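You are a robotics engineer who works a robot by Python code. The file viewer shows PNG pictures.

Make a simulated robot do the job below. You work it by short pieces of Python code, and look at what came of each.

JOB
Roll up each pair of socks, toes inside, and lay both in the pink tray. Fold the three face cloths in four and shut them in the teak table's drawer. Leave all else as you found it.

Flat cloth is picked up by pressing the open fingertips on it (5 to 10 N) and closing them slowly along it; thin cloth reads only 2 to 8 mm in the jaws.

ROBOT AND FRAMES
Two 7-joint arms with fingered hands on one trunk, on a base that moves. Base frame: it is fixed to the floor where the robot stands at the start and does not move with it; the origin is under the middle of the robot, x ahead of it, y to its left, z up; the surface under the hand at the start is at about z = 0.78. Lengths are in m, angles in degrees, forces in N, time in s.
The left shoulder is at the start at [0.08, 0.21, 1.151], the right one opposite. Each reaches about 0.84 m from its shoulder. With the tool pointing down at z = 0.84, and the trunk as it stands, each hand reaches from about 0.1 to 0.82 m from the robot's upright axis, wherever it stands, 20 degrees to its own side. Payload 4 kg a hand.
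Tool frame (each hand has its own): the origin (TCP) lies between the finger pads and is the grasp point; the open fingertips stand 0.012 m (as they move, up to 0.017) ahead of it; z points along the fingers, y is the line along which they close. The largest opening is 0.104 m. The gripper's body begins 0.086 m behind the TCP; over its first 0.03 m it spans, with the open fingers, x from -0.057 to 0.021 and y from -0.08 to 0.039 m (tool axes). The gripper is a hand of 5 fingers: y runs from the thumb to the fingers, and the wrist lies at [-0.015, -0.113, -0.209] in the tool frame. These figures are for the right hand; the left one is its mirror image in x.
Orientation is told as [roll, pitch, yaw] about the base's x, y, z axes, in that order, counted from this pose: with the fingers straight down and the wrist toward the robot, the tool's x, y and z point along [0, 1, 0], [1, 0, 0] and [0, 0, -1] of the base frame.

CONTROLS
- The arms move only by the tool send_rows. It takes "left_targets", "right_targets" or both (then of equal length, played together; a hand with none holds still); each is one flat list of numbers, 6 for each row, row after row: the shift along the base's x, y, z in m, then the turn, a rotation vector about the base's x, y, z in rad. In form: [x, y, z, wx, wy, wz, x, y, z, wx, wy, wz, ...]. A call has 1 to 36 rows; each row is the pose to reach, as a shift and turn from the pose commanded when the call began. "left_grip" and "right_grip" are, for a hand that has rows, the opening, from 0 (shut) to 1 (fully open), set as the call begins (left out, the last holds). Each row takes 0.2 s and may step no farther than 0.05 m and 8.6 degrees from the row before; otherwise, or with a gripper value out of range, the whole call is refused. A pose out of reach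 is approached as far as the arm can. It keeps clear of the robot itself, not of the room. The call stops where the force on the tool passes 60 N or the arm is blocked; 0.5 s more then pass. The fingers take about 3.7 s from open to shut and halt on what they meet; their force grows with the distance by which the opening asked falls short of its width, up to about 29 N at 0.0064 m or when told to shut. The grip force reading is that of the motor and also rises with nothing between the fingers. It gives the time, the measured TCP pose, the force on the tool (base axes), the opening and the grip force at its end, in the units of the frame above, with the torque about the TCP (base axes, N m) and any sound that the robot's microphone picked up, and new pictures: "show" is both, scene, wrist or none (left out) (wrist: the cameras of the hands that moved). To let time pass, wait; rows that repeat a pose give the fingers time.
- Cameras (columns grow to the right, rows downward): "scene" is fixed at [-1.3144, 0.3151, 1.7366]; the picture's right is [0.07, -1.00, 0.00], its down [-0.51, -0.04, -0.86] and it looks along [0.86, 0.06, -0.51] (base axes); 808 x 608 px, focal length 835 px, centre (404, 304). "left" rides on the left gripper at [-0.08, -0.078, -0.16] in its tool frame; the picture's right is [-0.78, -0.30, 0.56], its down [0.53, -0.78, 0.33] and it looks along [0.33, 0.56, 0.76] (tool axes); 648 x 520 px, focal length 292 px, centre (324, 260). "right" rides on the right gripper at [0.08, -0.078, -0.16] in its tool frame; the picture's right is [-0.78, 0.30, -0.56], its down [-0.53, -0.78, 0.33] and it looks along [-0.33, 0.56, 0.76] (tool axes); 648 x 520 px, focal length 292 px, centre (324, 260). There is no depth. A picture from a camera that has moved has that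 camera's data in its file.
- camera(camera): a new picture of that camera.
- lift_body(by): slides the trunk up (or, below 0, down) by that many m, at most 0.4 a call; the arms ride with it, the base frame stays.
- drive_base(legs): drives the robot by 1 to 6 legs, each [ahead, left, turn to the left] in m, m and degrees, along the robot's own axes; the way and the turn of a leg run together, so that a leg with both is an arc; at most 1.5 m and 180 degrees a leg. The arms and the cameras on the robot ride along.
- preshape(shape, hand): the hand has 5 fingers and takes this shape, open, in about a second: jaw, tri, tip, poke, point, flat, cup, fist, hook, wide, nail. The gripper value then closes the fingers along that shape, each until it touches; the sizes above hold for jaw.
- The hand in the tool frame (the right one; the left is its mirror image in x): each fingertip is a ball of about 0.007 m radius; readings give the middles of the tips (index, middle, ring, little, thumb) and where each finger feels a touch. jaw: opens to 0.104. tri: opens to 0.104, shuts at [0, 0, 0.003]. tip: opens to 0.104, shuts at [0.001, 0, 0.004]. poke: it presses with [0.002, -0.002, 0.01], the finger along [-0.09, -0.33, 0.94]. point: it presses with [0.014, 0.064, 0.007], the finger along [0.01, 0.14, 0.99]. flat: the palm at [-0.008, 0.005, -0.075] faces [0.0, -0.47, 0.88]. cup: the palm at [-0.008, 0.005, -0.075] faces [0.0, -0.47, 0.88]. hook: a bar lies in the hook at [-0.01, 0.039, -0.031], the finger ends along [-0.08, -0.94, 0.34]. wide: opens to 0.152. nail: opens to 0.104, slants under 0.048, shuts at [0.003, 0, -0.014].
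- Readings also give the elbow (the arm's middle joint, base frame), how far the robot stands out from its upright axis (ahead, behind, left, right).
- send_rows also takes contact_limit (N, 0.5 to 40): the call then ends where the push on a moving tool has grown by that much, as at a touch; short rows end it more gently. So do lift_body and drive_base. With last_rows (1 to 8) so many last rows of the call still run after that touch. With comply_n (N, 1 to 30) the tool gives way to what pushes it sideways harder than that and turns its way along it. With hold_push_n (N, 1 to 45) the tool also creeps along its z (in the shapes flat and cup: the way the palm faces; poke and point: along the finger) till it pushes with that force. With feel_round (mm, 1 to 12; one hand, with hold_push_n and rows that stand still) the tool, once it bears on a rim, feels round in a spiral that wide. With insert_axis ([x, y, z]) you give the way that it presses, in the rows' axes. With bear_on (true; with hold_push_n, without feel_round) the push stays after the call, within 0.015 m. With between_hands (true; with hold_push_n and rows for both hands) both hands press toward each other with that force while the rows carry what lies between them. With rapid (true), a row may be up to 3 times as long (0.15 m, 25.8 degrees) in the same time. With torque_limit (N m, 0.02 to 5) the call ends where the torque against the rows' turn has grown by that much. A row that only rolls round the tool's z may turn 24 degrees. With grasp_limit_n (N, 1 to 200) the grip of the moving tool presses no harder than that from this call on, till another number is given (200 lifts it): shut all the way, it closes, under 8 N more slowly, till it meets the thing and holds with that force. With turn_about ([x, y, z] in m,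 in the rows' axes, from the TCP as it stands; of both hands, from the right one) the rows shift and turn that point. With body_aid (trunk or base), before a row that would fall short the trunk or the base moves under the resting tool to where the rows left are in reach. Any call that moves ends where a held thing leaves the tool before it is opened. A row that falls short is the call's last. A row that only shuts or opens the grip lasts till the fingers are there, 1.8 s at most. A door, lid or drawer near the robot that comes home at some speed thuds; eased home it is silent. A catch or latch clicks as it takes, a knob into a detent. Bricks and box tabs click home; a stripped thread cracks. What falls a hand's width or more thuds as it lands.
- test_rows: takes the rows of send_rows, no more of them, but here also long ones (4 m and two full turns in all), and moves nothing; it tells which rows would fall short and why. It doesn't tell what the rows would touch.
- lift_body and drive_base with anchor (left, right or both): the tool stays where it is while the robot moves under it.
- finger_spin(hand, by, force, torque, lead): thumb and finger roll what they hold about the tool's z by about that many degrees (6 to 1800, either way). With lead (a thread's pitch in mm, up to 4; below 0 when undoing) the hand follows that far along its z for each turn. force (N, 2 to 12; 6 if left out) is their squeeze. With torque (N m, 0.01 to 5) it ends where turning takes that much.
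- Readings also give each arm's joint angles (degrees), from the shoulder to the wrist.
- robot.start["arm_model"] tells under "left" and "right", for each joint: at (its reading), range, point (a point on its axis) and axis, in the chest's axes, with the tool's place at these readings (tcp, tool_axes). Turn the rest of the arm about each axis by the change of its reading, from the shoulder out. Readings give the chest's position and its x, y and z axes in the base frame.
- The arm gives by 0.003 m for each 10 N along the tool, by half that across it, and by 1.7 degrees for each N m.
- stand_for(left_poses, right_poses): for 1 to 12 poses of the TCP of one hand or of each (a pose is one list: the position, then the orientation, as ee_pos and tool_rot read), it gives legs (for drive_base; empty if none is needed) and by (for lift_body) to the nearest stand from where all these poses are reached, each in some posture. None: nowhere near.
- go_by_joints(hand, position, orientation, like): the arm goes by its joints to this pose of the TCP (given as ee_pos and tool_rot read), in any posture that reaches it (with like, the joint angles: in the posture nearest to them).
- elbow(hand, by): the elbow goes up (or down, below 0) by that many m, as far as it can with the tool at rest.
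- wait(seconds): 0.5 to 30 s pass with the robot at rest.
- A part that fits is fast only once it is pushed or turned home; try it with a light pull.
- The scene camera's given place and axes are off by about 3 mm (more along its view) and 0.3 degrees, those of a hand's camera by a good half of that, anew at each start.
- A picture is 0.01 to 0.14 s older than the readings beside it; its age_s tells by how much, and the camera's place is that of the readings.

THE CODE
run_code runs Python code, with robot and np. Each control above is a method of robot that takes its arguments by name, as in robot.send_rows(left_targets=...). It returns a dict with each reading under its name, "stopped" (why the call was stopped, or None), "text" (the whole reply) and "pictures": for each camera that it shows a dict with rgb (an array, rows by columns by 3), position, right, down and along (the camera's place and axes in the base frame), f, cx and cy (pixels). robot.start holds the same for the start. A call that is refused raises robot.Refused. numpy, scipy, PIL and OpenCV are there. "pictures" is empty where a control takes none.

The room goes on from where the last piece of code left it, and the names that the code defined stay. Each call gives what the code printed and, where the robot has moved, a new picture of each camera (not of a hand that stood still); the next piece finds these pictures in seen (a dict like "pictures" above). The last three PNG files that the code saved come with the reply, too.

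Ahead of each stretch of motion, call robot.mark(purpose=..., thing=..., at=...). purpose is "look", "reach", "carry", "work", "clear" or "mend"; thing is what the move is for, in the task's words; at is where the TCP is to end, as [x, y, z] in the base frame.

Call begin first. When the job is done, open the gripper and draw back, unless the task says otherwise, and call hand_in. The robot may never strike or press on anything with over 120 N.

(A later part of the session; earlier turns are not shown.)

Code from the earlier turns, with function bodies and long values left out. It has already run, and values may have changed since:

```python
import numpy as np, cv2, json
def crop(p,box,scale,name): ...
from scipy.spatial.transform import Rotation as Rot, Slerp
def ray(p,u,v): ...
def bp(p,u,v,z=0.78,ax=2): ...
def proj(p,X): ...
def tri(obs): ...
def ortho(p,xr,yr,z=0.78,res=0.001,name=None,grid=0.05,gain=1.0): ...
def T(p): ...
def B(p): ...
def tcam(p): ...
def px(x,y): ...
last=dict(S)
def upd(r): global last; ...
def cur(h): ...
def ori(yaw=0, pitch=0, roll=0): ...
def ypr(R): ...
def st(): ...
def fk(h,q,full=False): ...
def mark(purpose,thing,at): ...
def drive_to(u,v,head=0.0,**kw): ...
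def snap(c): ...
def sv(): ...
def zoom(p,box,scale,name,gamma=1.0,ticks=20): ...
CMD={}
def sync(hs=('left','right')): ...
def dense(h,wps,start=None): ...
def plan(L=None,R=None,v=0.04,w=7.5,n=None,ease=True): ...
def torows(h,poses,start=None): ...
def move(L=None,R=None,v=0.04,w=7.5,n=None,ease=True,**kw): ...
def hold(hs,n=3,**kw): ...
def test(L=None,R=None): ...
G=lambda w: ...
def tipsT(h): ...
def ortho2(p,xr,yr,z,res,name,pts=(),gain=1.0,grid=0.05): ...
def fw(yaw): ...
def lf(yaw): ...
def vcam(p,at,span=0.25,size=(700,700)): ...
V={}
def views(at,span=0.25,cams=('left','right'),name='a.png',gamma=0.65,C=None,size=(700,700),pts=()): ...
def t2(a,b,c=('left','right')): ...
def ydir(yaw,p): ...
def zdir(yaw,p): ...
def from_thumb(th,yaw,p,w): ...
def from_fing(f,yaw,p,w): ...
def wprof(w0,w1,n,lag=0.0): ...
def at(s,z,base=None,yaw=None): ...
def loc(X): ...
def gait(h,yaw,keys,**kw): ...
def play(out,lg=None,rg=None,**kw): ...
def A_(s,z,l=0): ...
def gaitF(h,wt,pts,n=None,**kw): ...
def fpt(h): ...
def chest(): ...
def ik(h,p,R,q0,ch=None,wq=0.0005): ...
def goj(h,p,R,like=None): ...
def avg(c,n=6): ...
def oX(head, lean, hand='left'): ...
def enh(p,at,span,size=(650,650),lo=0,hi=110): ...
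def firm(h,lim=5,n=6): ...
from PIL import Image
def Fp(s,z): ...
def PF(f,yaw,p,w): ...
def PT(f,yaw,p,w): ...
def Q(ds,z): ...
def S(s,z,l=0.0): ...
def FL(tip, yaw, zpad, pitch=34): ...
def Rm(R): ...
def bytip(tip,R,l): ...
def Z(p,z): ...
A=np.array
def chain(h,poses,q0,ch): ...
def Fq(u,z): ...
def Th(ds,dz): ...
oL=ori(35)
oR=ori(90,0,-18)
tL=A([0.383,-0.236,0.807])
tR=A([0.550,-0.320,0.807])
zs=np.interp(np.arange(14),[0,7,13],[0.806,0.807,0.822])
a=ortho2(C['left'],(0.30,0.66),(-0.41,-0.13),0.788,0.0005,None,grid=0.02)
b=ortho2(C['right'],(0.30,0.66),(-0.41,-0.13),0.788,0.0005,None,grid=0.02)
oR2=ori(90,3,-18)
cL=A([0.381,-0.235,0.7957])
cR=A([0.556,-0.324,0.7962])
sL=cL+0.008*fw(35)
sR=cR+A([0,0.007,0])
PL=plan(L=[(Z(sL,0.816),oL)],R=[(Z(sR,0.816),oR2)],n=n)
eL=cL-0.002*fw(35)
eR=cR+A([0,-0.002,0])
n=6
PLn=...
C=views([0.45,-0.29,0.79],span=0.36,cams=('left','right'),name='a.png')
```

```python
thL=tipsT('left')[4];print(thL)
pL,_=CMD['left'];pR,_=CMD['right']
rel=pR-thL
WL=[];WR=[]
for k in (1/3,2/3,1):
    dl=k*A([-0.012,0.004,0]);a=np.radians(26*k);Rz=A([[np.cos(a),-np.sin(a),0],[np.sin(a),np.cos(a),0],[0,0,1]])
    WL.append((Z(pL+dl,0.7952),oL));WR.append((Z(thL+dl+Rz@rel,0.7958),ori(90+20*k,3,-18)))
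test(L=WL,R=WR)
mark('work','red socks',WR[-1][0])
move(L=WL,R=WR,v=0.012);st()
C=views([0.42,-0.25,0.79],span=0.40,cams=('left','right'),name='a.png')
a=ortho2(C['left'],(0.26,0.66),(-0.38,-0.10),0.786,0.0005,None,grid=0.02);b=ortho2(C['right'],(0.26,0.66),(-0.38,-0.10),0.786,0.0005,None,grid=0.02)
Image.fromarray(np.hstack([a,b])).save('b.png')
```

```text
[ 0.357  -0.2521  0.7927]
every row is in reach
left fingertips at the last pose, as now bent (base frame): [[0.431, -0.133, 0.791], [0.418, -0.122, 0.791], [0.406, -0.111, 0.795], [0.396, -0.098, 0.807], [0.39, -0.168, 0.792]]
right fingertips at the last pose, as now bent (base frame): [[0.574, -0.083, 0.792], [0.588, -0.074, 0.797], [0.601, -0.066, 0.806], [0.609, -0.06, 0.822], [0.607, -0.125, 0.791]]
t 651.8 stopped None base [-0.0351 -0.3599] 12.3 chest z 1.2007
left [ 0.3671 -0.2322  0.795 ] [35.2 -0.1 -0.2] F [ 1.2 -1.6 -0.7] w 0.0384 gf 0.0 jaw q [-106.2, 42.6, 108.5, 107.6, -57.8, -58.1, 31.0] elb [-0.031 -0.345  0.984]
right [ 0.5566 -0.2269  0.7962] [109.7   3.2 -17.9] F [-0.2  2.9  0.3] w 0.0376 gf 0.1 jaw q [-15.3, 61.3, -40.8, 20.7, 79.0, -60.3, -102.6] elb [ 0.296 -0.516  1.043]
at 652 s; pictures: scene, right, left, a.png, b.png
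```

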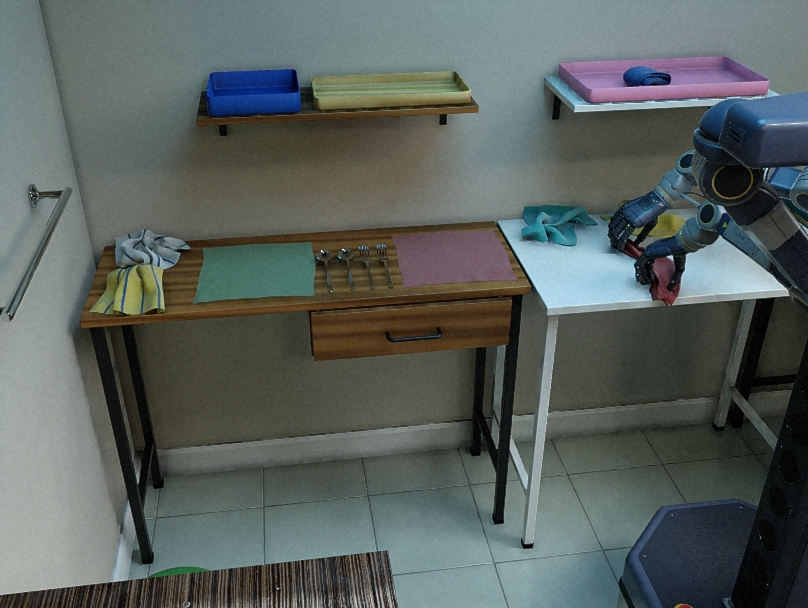

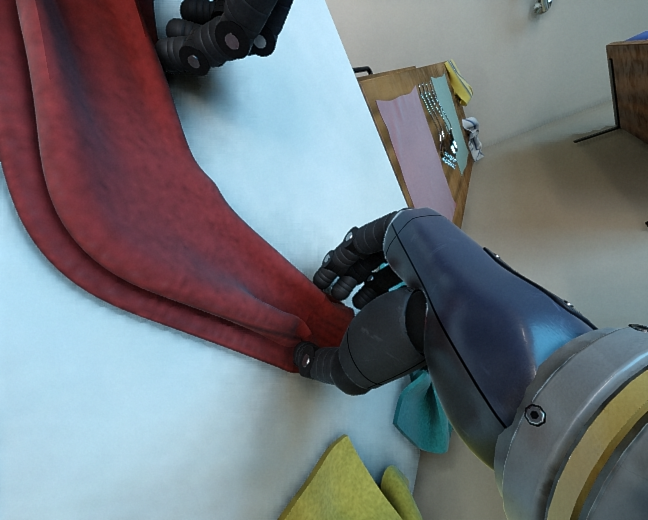

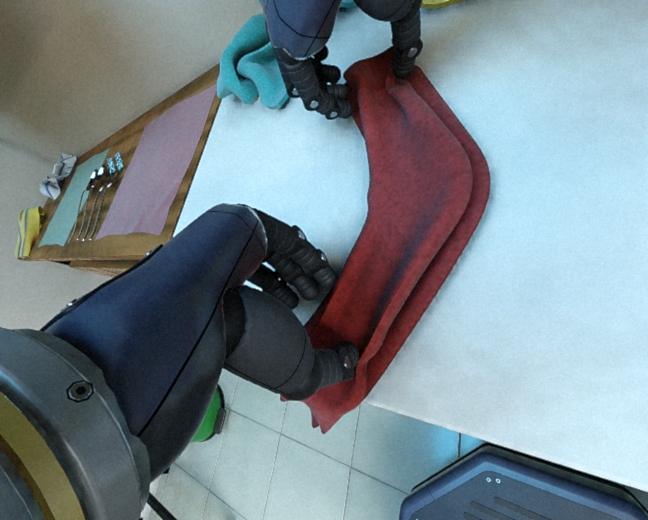

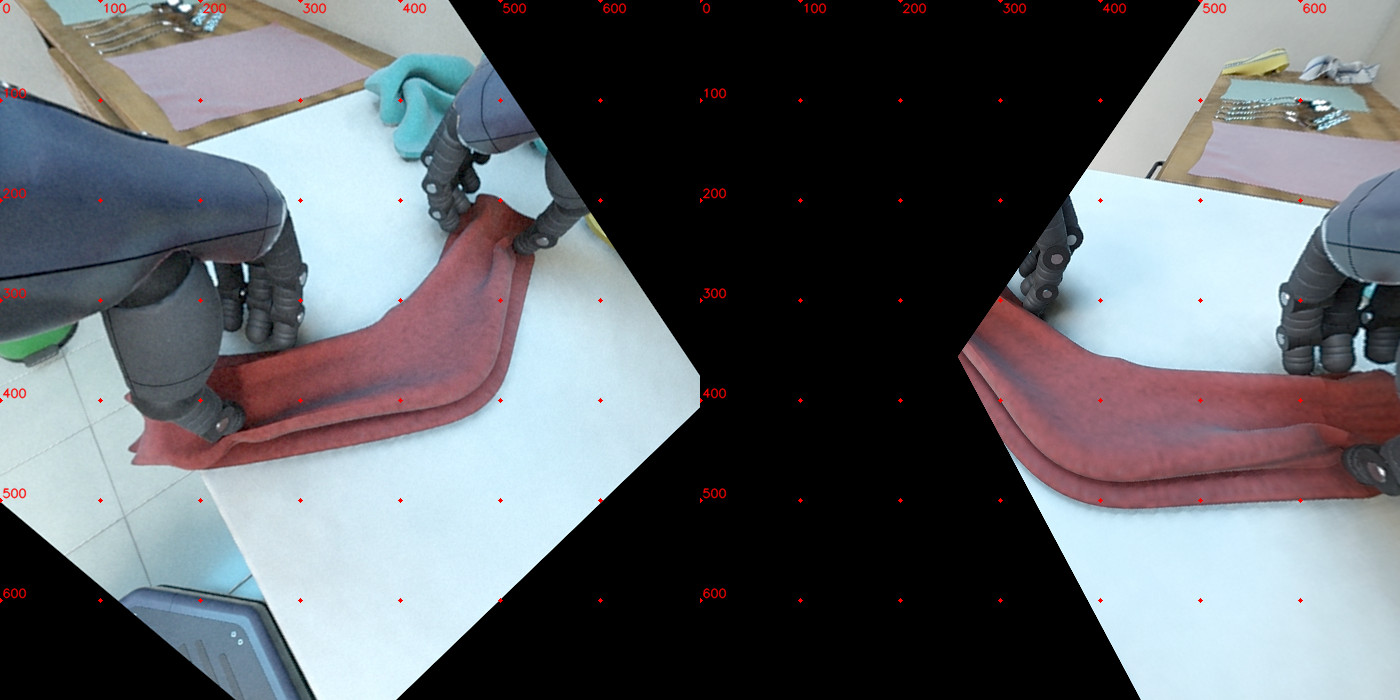

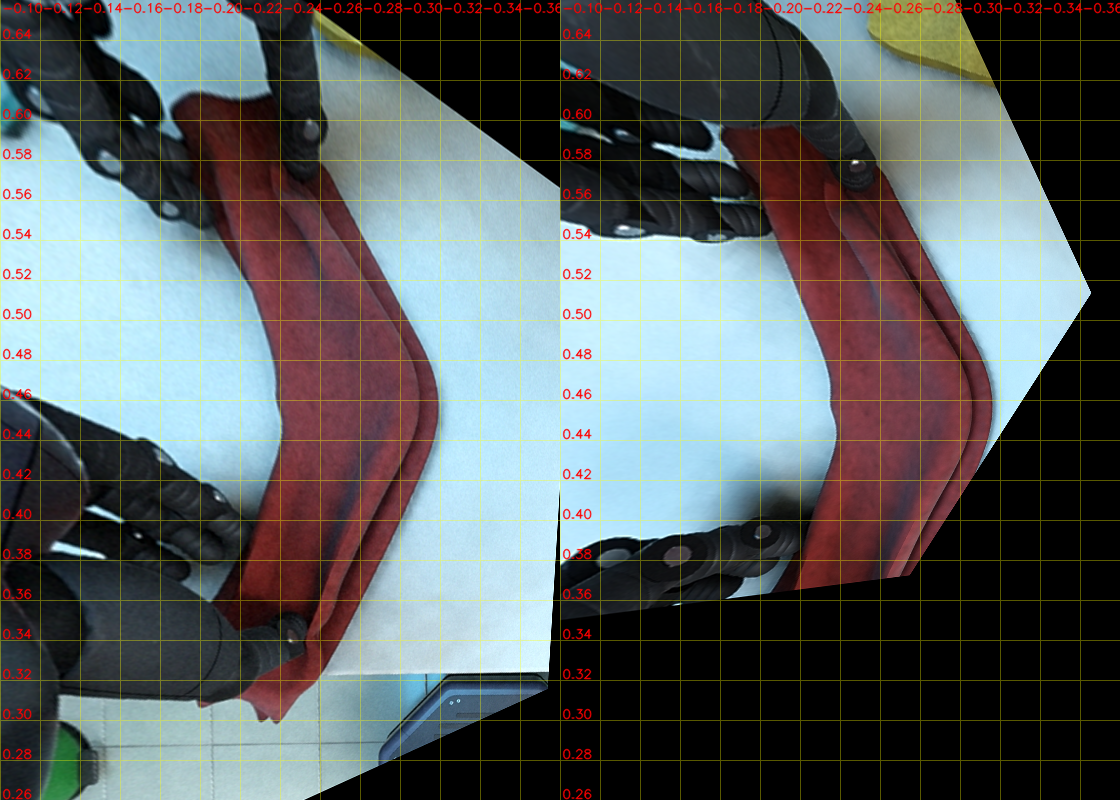

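```python
YW=-26;p0=A([0.324,-0.226,0.779])
d=-0.018*fw(YW)
pL,RL=CMD['left'];pR,RR=CMD['right']
move(L=[(pL+d,RL)],R=[(pR+d,RR)],v=0.008)
pL=pL+d;pR=pR+d
WL=[(pL+A([0,0,0.025]),RL),(A([0.335,-0.215,0.85]),ori(15,12)),(A([0.30,-0.205,0.845]),ori(-15,35)),PT(S(-0.085,0.765),YW,56,0.063)]
WR=[(pR+A([0,0,0.025]),RR),(A([0.53,-0.28,0.855]),ori(100,7,-12)),(A([0.49,-0.38,0.86]),ori(88,13,-5)),(A([0.46,-0.455,0.85]),ori(78,17))]
test(L=WL,R=WR)
mark('reach','red socks',S(-0.01,0.785))
move(L=WL,R=WR,v=0.03,lg=G(0.063));st()
C=views([0.33,-0.23,0.78],span=0.25,cams=('left','right'),name='a.png')
```

```text
left hand would fall short: row 2, 3, 4 (row 2: the arm would meet the robot's body; short by 0.012 m and 8.0 degrees; another posture of the arm reaches the last pose; with body_aid the robot looks for a place from which the rows are in reach)
left fingertips at the last pose, as now bent (base frame): [[0.317, -0.146, 0.818], [0.321, -0.13, 0.818], [0.322, -0.113, 0.82], [0.317, -0.096, 0.829], [0.289, -0.133, 0.775]]
right fingertips at the last pose, as now bent (base frame): [[0.541, -0.32, 0.854], [0.558, -0.32, 0.854], [0.575, -0.32, 0.858], [0.59, -0.322, 0.87], [0.547, -0.371, 0.839]]
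!! short left [ 0.0774 -0.0217  0.0466] 66.32637619000567
!! short right [0.0729 0.1886 0.0023] 26.87968370004107
  > left hand out of reach, approached as far as the arm can: row 5 (row 5: the arm would meet the robot's body; short by 0.004 m and 3.0 degrees)
t 656.2 stopped None base [-0.0351 -0.36  ] 12.3 chest z 1.2009
left [ 0.3424 -0.2189  0.8456] [21.8  8.3 -0.5] F [0.9 0.2 0.1] w 0.063 gf 0.0 jaw q [-103.6, 69.6, 126.6, 123.3, -35.7, -30.1, -20.8] elb [-0.037 -0.425  1.108]
right [ 0.5329 -0.2664  0.8523] [101.9   6.5 -13.2] F [-0.7  3.1  1.5] w 0.0376 gf 0.0 jaw q [-1.7, 54.2, -43.5, 48.6, 72.2, -67.8, -79.6] elb [ 0.281 -0.578  1.014]
at 656 s; pictures: scene, right, left, a.png
```

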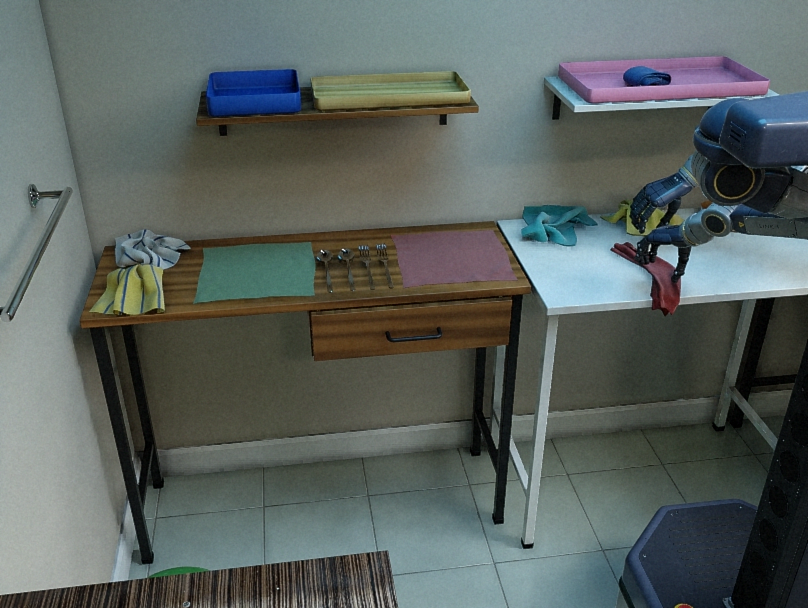

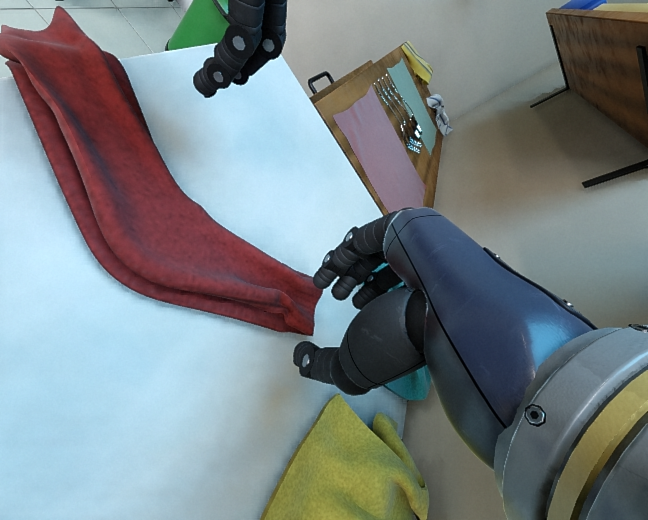

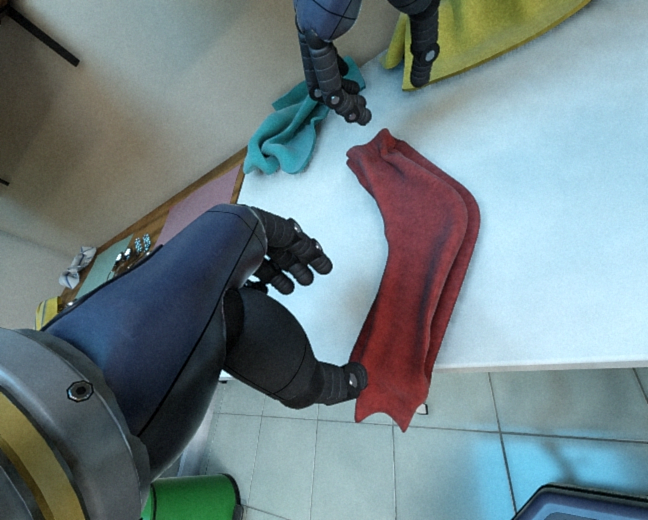

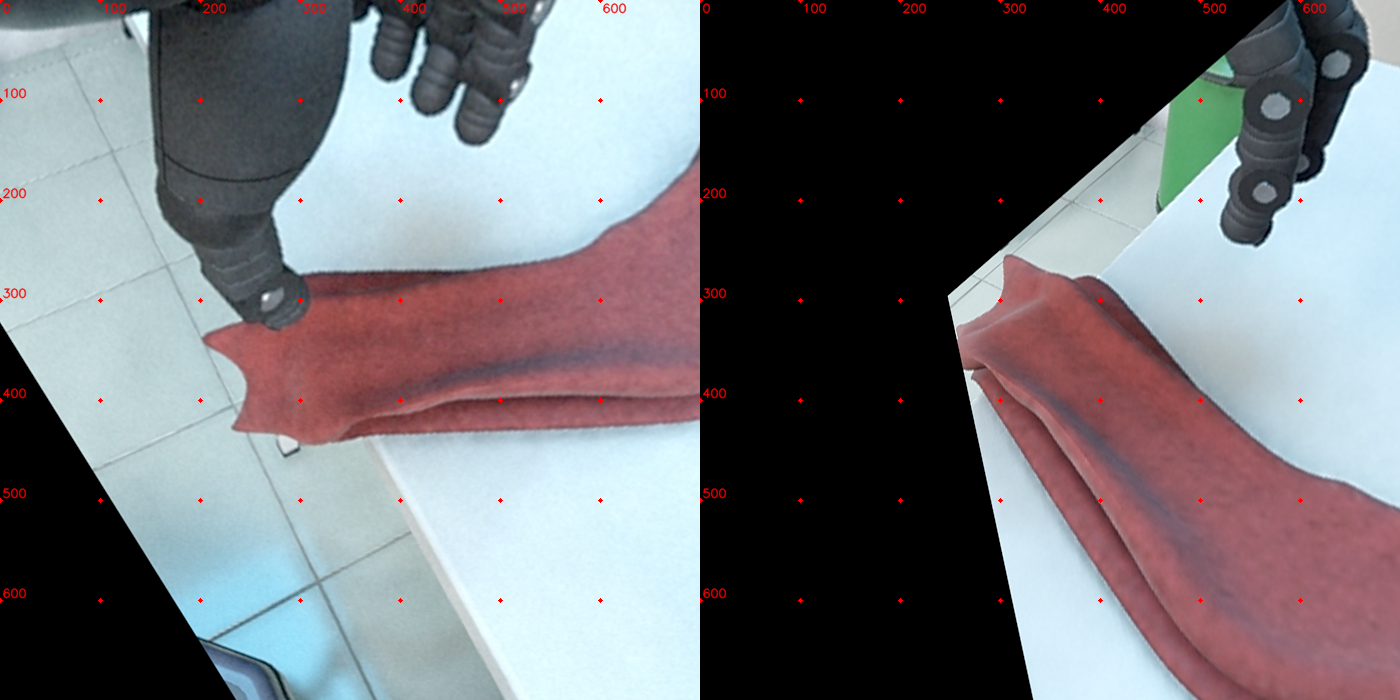

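```python
def chk(L=None,R=None,show=False):
    a={}
    for h,x in (('left',L),('right',R)):
        if x is not None: a[h+'_targets']=torows(h,x)
    if len(a)==2 and len(L)!=len(R):
        n=max(len(L),len(R));a={'left_targets':torows('left',L+[L[-1]]*(n-len(L))),'right_targets':torows('right',R+[R[-1]]*(n-len(R)))}
    t=robot.test_rows(**a)['text']
    if show or not t.startswith('every row'): print(t)
    if not t.startswith('every row'): raise RuntimeError('rows fall short')
def mv(L=None,R=None,**kw):
    chk(L,R);return move(L=L,R=R,**kw)
q=np.array(last['left_joint angles']);p,R=cur('left')
def selfmotion(h,p,R,q,dirn,steps=30,dq=8):
    out=[];c,Rc=chest();pl=Rc.T@(np.array(p)-c);Rl=Rc.T@R
    def f(q):
        P,Rt=fk(h,q);return np.r_[(P-pl)*10,Rot.from_matrix(Rt@Rl.T).as_rotvec()*3]
    prev=None
    for i in range(steps):
        J=np.array([(f(q+e*0.01)-f(q))/0.01 for e in np.eye(7)]).T
        nv=np.linalg.svd(J)[2][-1]
        if prev is None: nv=nv*np.sign(nv@dirn)
        else: nv=nv*np.sign(nv@prev)
        prev=nv;q=q+dq*nv
        for k in range(3):
            J=np.array([(f(q+e*0.01)-f(q))/0.01 for e in np.eye(7)]).T;q=q-np.linalg.pinv(J)@f(q)
        out.append((q.round(0),(c+fk(h,q,True)[2][3]@Rc.T).round(3)))
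    return out
for o in selfmotion('left',p,R,q,A([0,-1,0,0,0,0,0]),16,14): print(*o)
```

```text
[-108.   64.  125.  123.  -40.  -35.  -11.] [-0.052 -0.409  1.078]
[-113.   57.  123.  123.  -44.  -40.   -2.] [-0.068 -0.385  1.048]
[-118.   50.  122.  123.  -45.  -46.    7.] [-0.08  -0.355  1.018]
[-124.   43.  121.  123.  -46.  -52.   15.] [-0.086 -0.319  0.989]
[-131.   36.  122.  123.  -46.  -58.   22.] [-0.087 -0.28   0.964]
[-139.   29.  125.  123.  -45.  -63.   29.] [-0.082 -0.242  0.945]
[-148.   24.  129.  123.  -43.  -68.   34.] [-0.074 -0.209  0.931]
[-158.   20.  135.  123.  -42.  -72.   38.] [-0.065 -0.182  0.923]
[-169.   17.  143.  123.  -40.  -75.   42.] [-0.056 -0.161  0.919]
[-179.   15.  151.  123.  -39.  -77.   44.] [-0.048 -0.144  0.916]
[-190.   14.  160.  123.  -38.  -79.   47.] [-0.041 -0.131  0.914]
[-200.   13.  169.  123.  -37.  -80.   49.] [-0.034 -0.119  0.913]
[-211.   13.  178.  123.  -36.  -81.   51.] [-0.027 -0.108  0.913]
[-221.   13.  187.  123.  -35.  -83.   53.] [-0.02  -0.098  0.913]
[-232.   13.  195.  123.  -34.  -84.   55.] [-0.013 -0.087  0.914]
[-242.   14.  204.  123.  -33.  -86.   57.] [-0.004 -0.076  0.915]
at 656 s; pictures: none, as the robot has not moved
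```

```python
q0=np.array(last['left_joint angles']);c,Rc=chest()
for tp,tR in [(A([0.275,-0.20,0.85]),ori(-26,50)),(A([0.28,-0.20,0.87]),ori(-26,35))]:
    q1,e,a,pts=ik('left',tp,tR,[-36,-38,12,105,-5,20,12]);print(q1.round(0),e,a,pts[3].round(3))
    for s in np.linspace(0,1,9):
        P,Rt,pts,_=fk('left',q0+(q1-q0)*s,True);print('  ',round(s,2),(c+Rc@P).round(3),ypr(Rc@Rt).round(0),'elb',(c+Rc@pts[3]).round(2),'wr',(c+Rc@pts[5]).round(2))
```

```text
[-34. -57.  16. 110.  -3.  34.  16.] 1.580983273972138e-05 0.001260752261304062 [-0.174 -0.011  1.054]
   0.0 [ 0.341 -0.22   0.846] [22.  8. -0.] elb [-0.04 -0.43  1.11] wr [ 0.2  -0.26  1.04]
   0.12 [ 0.445 -0.138  0.948] [28. 34. -1.] elb [ 0.01 -0.4   1.03] wr [ 0.25 -0.22  1.06]
   0.25 [ 0.496 -0.097  1.056] [27. 57.  0.] elb [ 0.04 -0.34  0.97] wr [ 0.28 -0.19  1.07]
   0.38 [ 0.513 -0.105  1.131] [ 3. 74. 19.] elb [ 0.05 -0.27  0.92] wr [ 0.29 -0.17  1.08]
   0.5 [ 0.514 -0.141  1.147] [-52.  75.  66.] elb [ 0.04 -0.18  0.9 ] wr [ 0.29 -0.16  1.06]
   0.62 [ 0.498 -0.179  1.103] [-70.  68.  73.] elb [ 0.   -0.11  0.91] wr [ 0.28 -0.14  1.03]
   0.75 [ 0.458 -0.2    1.019] [-65.  63.  56.] elb [-0.05 -0.05  0.94] wr [ 0.24 -0.12  0.98]
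   0.88 [ 0.382 -0.202  0.924] [-48.  58.  29.] elb [-0.12 -0.02  0.99] wr [ 0.17 -0.1   0.93]
   1.0 [ 0.275 -0.2    0.85 ] [-26.  50.   0.] elb [-0.17 -0.01  1.05] wr [ 0.07 -0.08  0.9 ]
[-43. -62.  21. 126.   0.   6.  19.] 2.6790519499593774e-05 0.005649308768590433 [-0.16   0.028  1.079]
   0.0 [ 0.341 -0.22   0.846] [22.  8. -0.] elb [-0.04 -0.43  1.11] wr [ 0.2  -0.26  1.04]
   0.12 [ 0.435 -0.135  0.945] [28. 32. -2.] elb [ 0.   -0.39  1.03] wr [ 0.24 -0.21  1.06]
   0.25 [ 0.48  -0.094  1.051] [27. 53. -1.] elb [ 0.03 -0.33  0.96] wr [ 0.26 -0.18  1.08]
   0.38 [ 0.495 -0.1    1.128] [10. 69. 11.] elb [ 0.04 -0.26  0.92] wr [ 0.27 -0.17  1.1 ]
   0.5 [ 0.494 -0.137  1.151] [-30.  73.  43.] elb [ 0.03 -0.17  0.9 ] wr [ 0.26 -0.16  1.09]
   0.62 [ 0.48  -0.179  1.117] [-51.  66.  53.] elb [-0.   -0.09  0.91] wr [ 0.25 -0.15  1.07]
   0.75 [ 0.444 -0.203  1.04 ] [-50.  58.  41.] elb [-0.05 -0.03  0.95] wr [ 0.22 -0.13  1.03]
   0.88 [ 0.378 -0.207  0.948] [-40.  48.  21.] elb [-0.11  0.01  1.  ] wr [ 0.17 -0.11  1.  ]
   1.0 [ 0.28 -0.2   0.87] [-26.  35.   0.] elb [-0.16  0.03  1.08] wr [ 0.1  -0.09  0.98]
at 656 s; pictures: none, as the robot has not moved
```

```python
mark('reach','red socks',S(-0.01,0.785))
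mv(L=[(A([0.385,-0.185,0.885]),ori(18,14))],R=[(A([0.49,-0.38,0.86]),ori(88,13,-5)),(A([0.46,-0.455,0.85]),ori(78,17))],v=0.035);st()
tp=A([0.275,-0.20,0.875]);tR=ori(-26,48)
q1,e,a,pts=ik('left',tp,tR,[-40,-45,12,110,-5,20,12]);print(q1,pts[3])
try:
    r=goj('left',tp,tR,like=q1);print(r['stopped'])
except robot.Refused as e: print('refused',e)
st()
```

```text
t 658.3 stopped None base [-0.0351 -0.3599] 12.3 chest z 1.201
left [ 0.3841 -0.1856  0.8848] [17.7 13.6  0.1] F [-1.1 -1.6 -2.1] w 0.063 gf 0.0 jaw q [-96.7, 61.2, 117.9, 125.8, -27.2, -40.6, -31.3] elb [-0.003 -0.415  1.065]
right [ 0.4598 -0.455   0.8503] [78.5 16.7 -0.2] F [-0.6  2.5  0. ] w 0.0376 gf 0.1 jaw q [35.9, 30.7, -42.4, 79.7, 70.9, -82.9, -69.0] elb [ 0.152 -0.664  0.936]
[-35.6065 -60.7335  17.3758 116.7422  -1.1369  27.8923  16.1962] [-0.1782 -0.0008  1.0718]
None
t 663.1 stopped None base [-0.0351 -0.36  ] 12.3 chest z 1.2016
left [ 0.2747 -0.1998  0.8752] [-25.8  47.9  -0.2] F [-1.1 -2.7  0. ] w 0.063 gf 0.0 jaw q [-35.1, -60.7, 17.0, 117.0, -1.7, 27.5, 16.3] elb [-0.18  -0.     1.071]
right [ 0.46   -0.4545  0.8503] [78.1 16.7 -0.1] F [-1.   1.5  0.1] w 0.0376 gf 0.1 jaw q [35.9, 30.7, -42.3, 79.4, 70.9, -82.7, -69.0] elb [ 0.152 -0.664  0.936]
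at 663 s; pictures: scene, right, left
```

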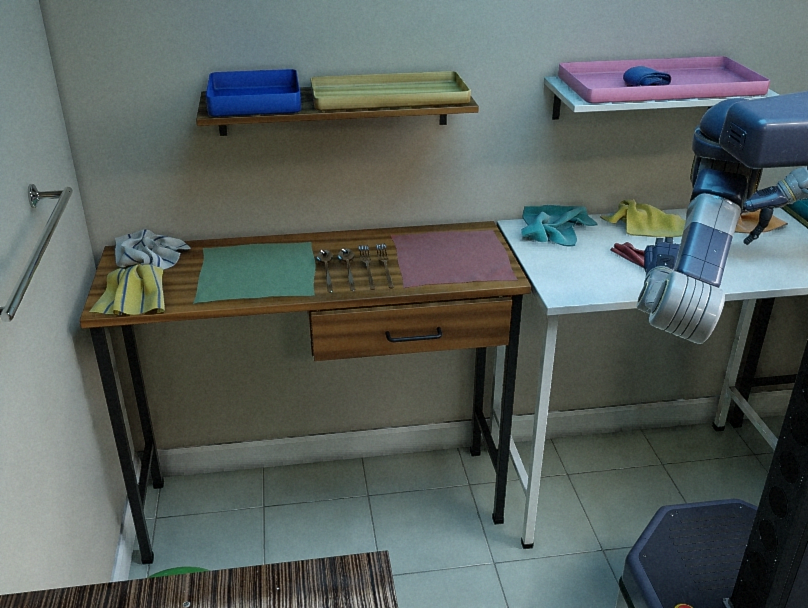

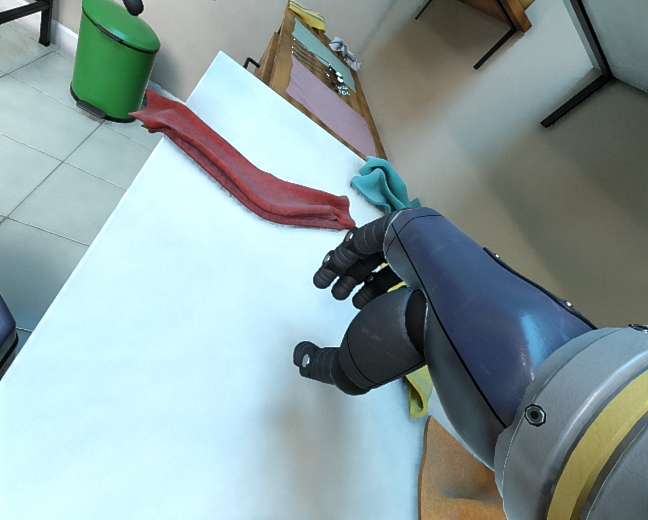

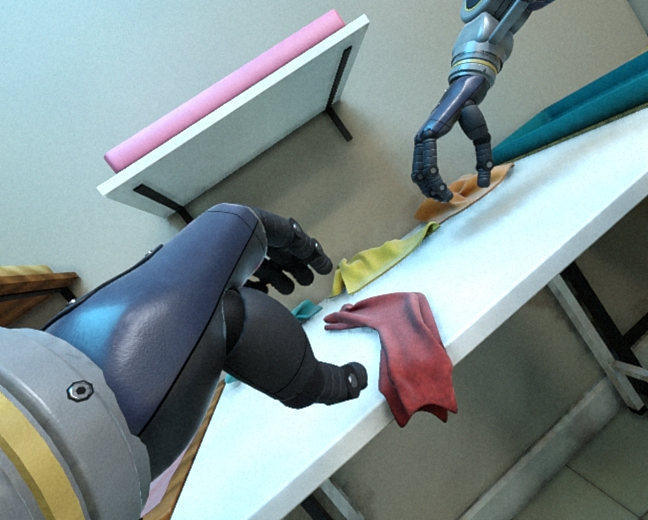

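```python
C={c:avg(c,3) for c in ('left','right')}
views([0.31,-0.225,0.78],span=0.16,cams=('left','right'),name='a.png',C=C);
```

```text
at 663 s; pictures: a.png
```

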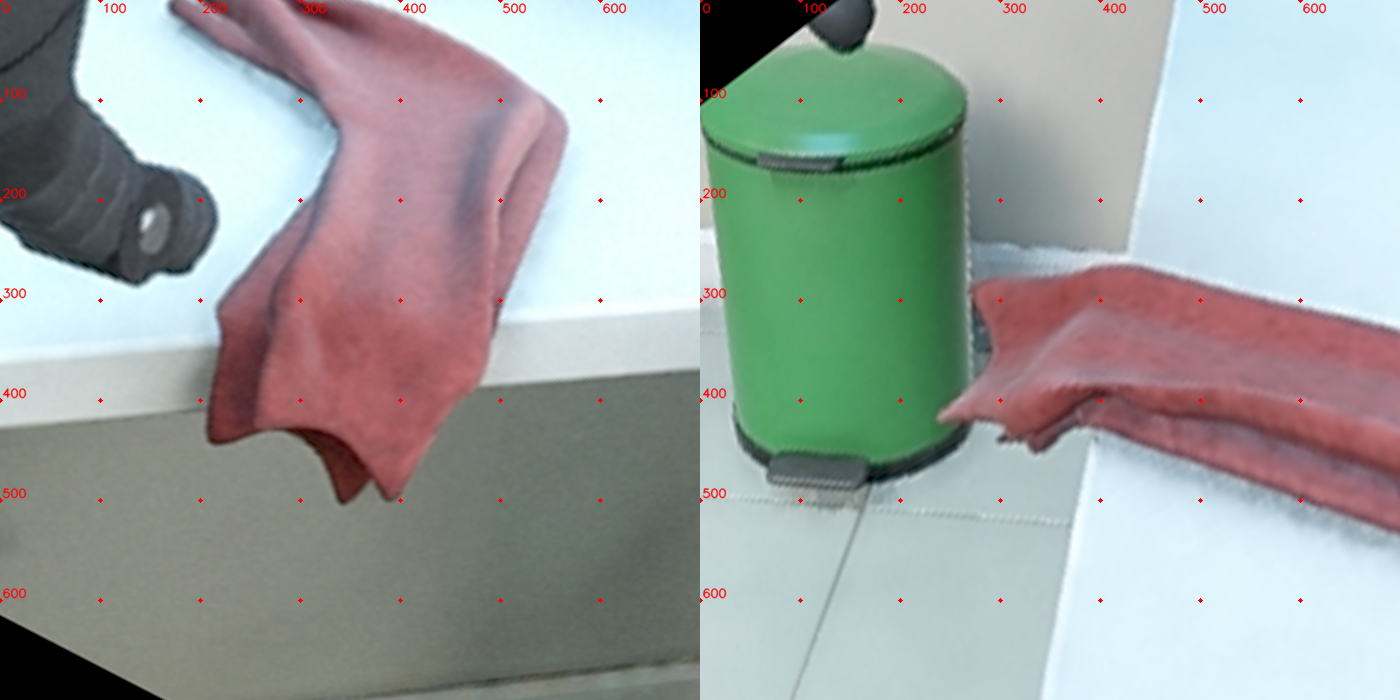

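```python
t2((395,500),(238,418));t2((345,503),(300,438));t2((255,428),(275,285));t2((320,432),(300,350));t2((492,332),(390,425))
print(bp(V['left'],492,325,0.78),bp(V['left'],220,345,0.78))
```

```text
[ 0.2827 -0.2301  0.7602] err 0.0023
[ 0.2957 -0.2207  0.7495] err 0.0023
[ 0.2868 -0.2007  0.7797] err 0.0024
[ 0.2952 -0.2152  0.7709] err 0.0022
[ 0.321  -0.2586  0.779 ] err 0.0037
[ 0.3166 -0.2597  0.78  ] [ 0.3158 -0.1956  0.78  ]
at 663 s; pictures: none, as the robot has not moved
```

```python
YW=-26;p0=A([0.322,-0.225,0.779])
W=[PT(S(-0.085,0.79),YW,56,0.07),PT(S(-0.075,0.735),YW,64,0.07),PT(S(-0.045,0.725),YW,66,0.07),PT(S(-0.015,0.725),YW,66,0.07)]
mv(L=W,v=0.02,lg=G(0.07));st();print(tipsT('left'))
C=views([0.31,-0.225,0.77],span=0.18,cams=('left','right'),name='a.png')
```

```text
t 665.8 stopped None base [-0.0351 -0.36  ] 12.3 chest z 1.2016
left [ 0.3217 -0.2252  0.7647] [-26.6  66.2   0.5] F [-3.7 -2.  -0.7] w 0.0695 gf 0.1 jaw q [-35.1, -30.8, 16.2, 71.6, -3.5, 62.1, 10.6] elb [-0.097 -0.059  0.954]
right [ 0.4598 -0.4546  0.8505] [78.2 16.7 -0.1] F [-1.2  1.3  0.2] w 0.0376 gf 0.0 jaw q [36.0, 30.6, -42.3, 79.6, 70.8, -82.7, -68.9] elb [ 0.152 -0.664  0.936]
[[ 0.3377 -0.2401  0.8017]
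 [ 0.345  -0.2234  0.8011]
 [ 0.3491 -0.2086  0.8039]
 [ 0.3465 -0.1902  0.8116]
 [ 0.3089 -0.219   0.7243]]
at 666 s; pictures: scene, left, a.png
```

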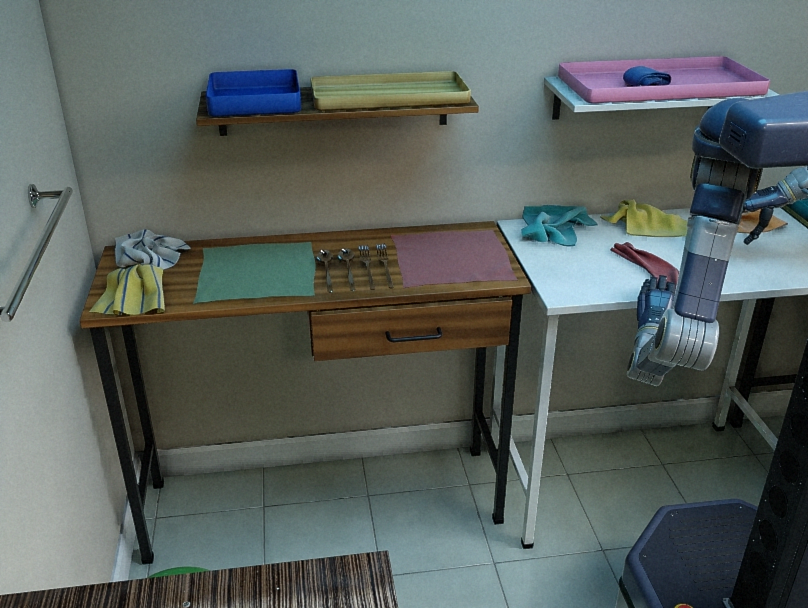

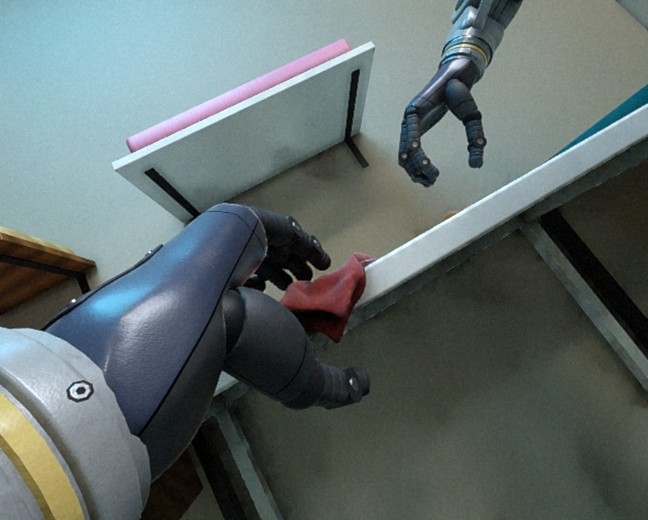

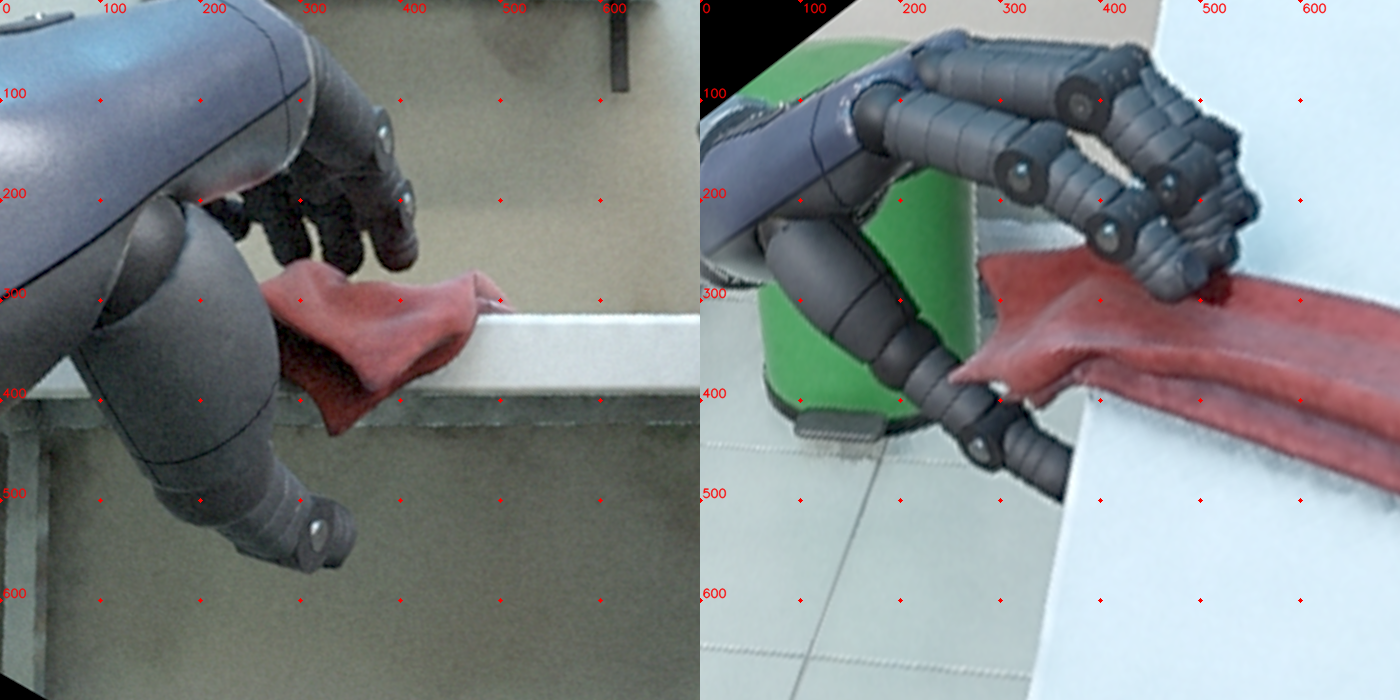

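```python
gait('left',YW,[(0.0,[(S(-0.014,0.743),64),(S(-0.015,0.761),61),(S(-0.017,0.775),58),(S(-0.019,0.783),55)])],grasp_limit_n=14);firm('left');st()
C=views([0.31,-0.225,0.78],span=0.16,cams=('left','right'),name='a.png')
```

```text
left grip 13.6 0.0 [[-0.006, 0.005, 0.0038], [0.0105, 0.0015, 0.0052], [0.0269, 0.0001, 0.0017], [0.0429, 0.0017, -0.0126], [0.0001, -0.011, 0.0043]]
t 668.9 stopped None base [-0.0351 -0.36  ] 12.3 chest z 1.2016
left [ 0.3063 -0.2176  0.7912] [-26.7  55.1   0.5] F [-1.3 -3.   0.6] w 0.0 gf 13.6 jaw q [-34.7, -42.3, 15.3, 91.4, -4.0, 42.7, 12.9] elb [-0.136 -0.033  0.993]
right [ 0.4599 -0.4547  0.8505] [78.2 16.7 -0.1] F [-1.2  1.3  0.2] w 0.0376 gf 0.1 jaw q [35.9, 30.7, -42.3, 79.5, 70.8, -82.7, -68.9] elb [ 0.152 -0.664  0.936]
at 669 s; pictures: scene, left, a.png
```

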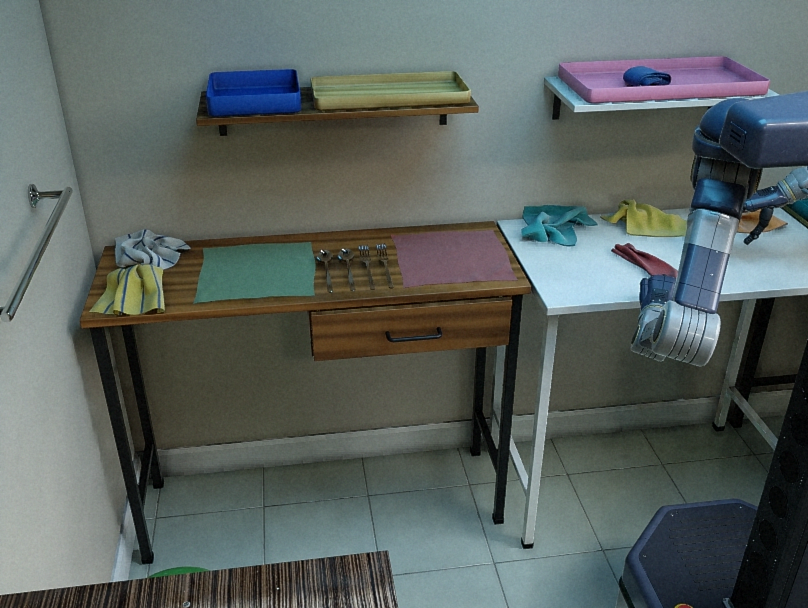

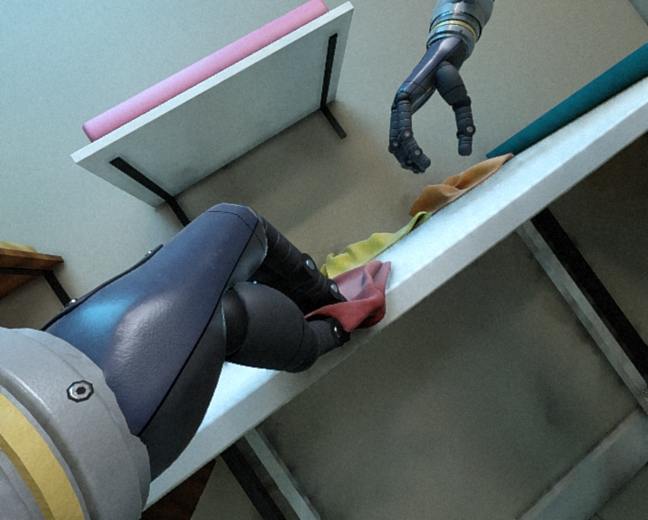

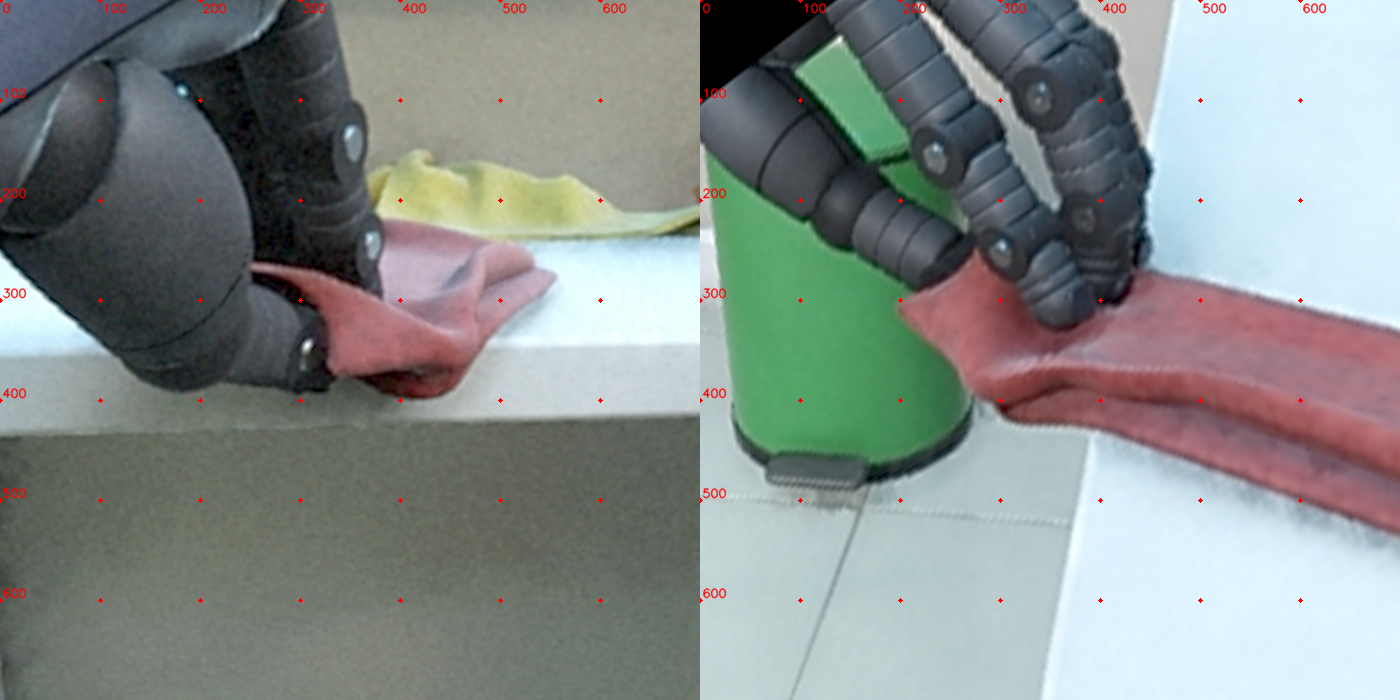

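```python
W=[(S(s,z),ori(YW,p)) for s,z,p in [(-0.013,0.803,42),(0,0.813,18),(0.018,0.816,-8),(0.034,0.813,-30),(0.045,0.808,-47)]]
mark('work','red socks',W[-1][0])
mv(L=W,v=0.012,w=7);st()
C=views([0.36,-0.24,0.79],span=0.18,cams=('left','right'),name='a.png')
```

```text
t 674.0 stopped None base [-0.0351 -0.3599] 12.3 chest z 1.2013
left [ 0.3626 -0.2451  0.8081] [-26.  -46.9   0. ] F [ 0.1 -0.7 -0.6] w 0.0 gf 13.3 jaw q [-54.1, 42.1, 63.1, 78.9, -43.1, -106.9, -35.8] elb [ 0.145 -0.319  0.973]
right [ 0.4599 -0.4554  0.8504] [78.2 16.7 -0.1] F [-1.2  2.  -0.1] w 0.0376 gf 0.1 jaw q [36.1, 30.5, -42.3, 79.9, 70.8, -82.8, -68.8] elb [ 0.151 -0.664  0.935]
at 674 s; pictures: scene, left, a.png
```

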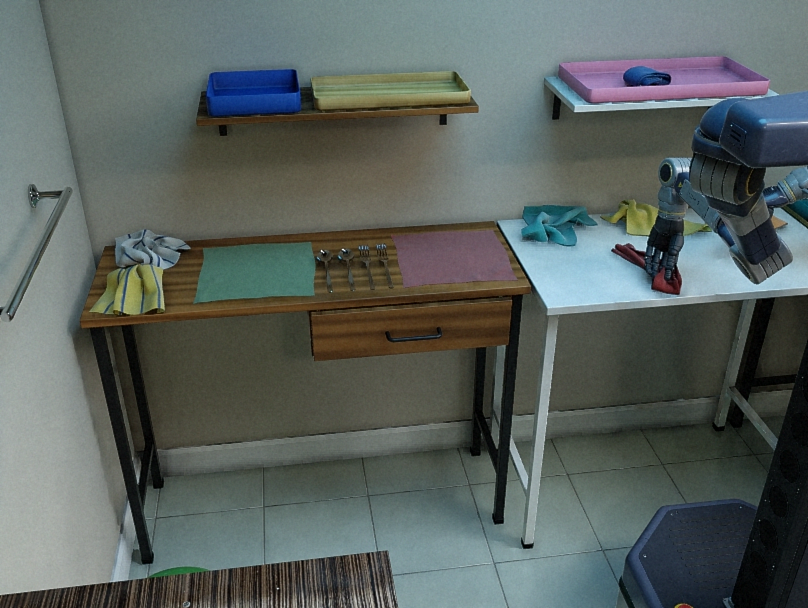

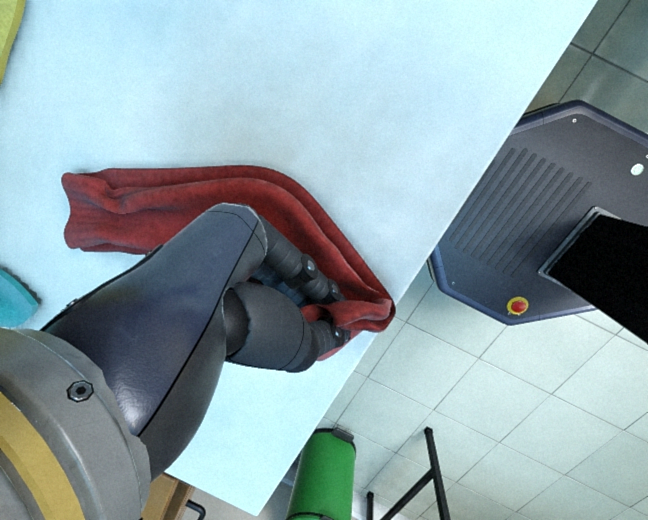

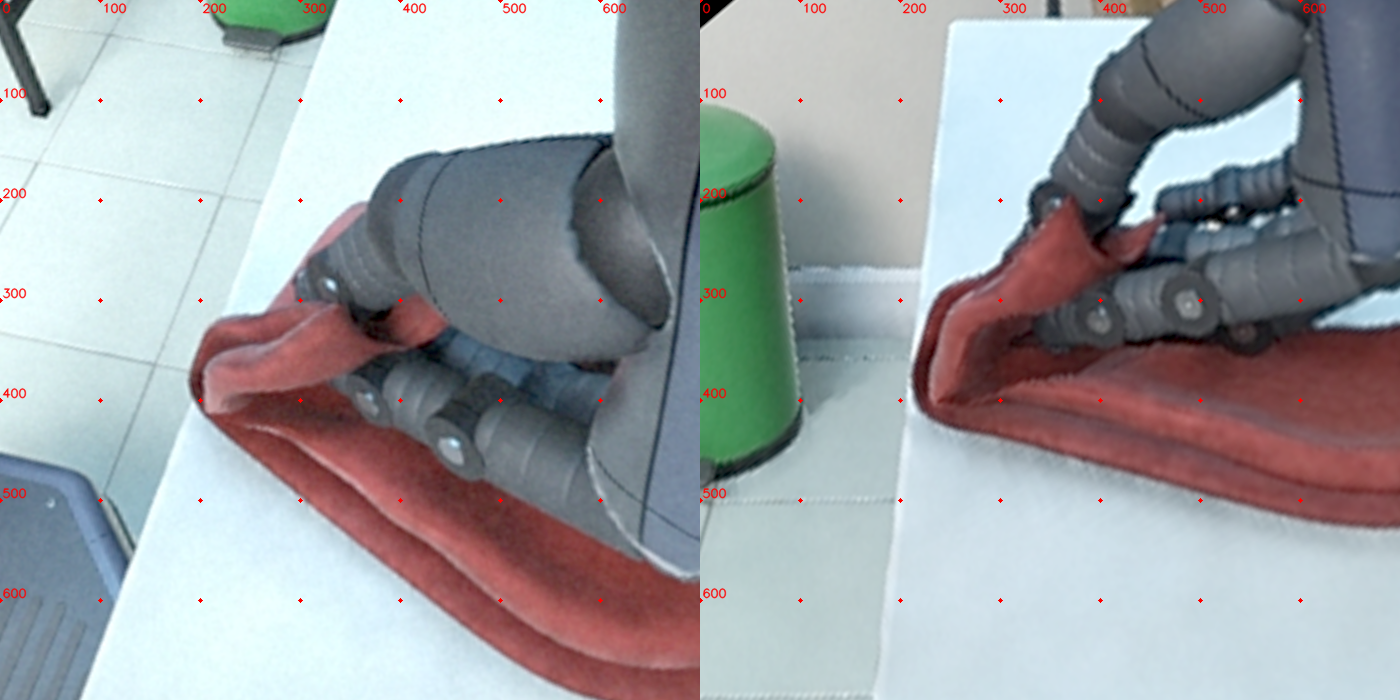

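```python
gait('left',YW,[(0.04,[(S(0.036,0.817),-33),(S(0.037,0.8135),-15),(S(0.038,0.806),3),(S(0.039,0.7965),16)])],grasp_limit_n=200);st();print(tipsT('left'))
C=views([0.36,-0.24,0.79],span=0.18,cams=('left','right'),name='a.png')
```

```text
t 676.7 stopped None base [-0.0351 -0.3599] 12.3 chest z 1.2015
left [ 0.3801 -0.2541  0.8071] [-26.3  15.8  -0.1] F [-0.6 -0.4  0.5] w 0.0399 gf 0.1 jaw q [-105.1, 35.8, 130.2, 113.7, 21.8, -63.6, -69.5] elb [-0.018 -0.327  0.966]
right [ 0.46   -0.4552  0.8503] [78.2 16.7 -0.1] F [-1.   2.3 -0.4] w 0.0376 gf 0.0 jaw q [36.0, 30.6, -42.3, 79.7, 70.8, -82.7, -68.9] elb [ 0.152 -0.664  0.936]
[[ 0.4014 -0.2711  0.8113]
 [ 0.4095 -0.2564  0.8103]
 [ 0.4156 -0.2406  0.8149]
 [ 0.4218 -0.2278  0.8263]
 [ 0.3566 -0.2421  0.7962]]
at 677 s; pictures: scene, left, a.png
```

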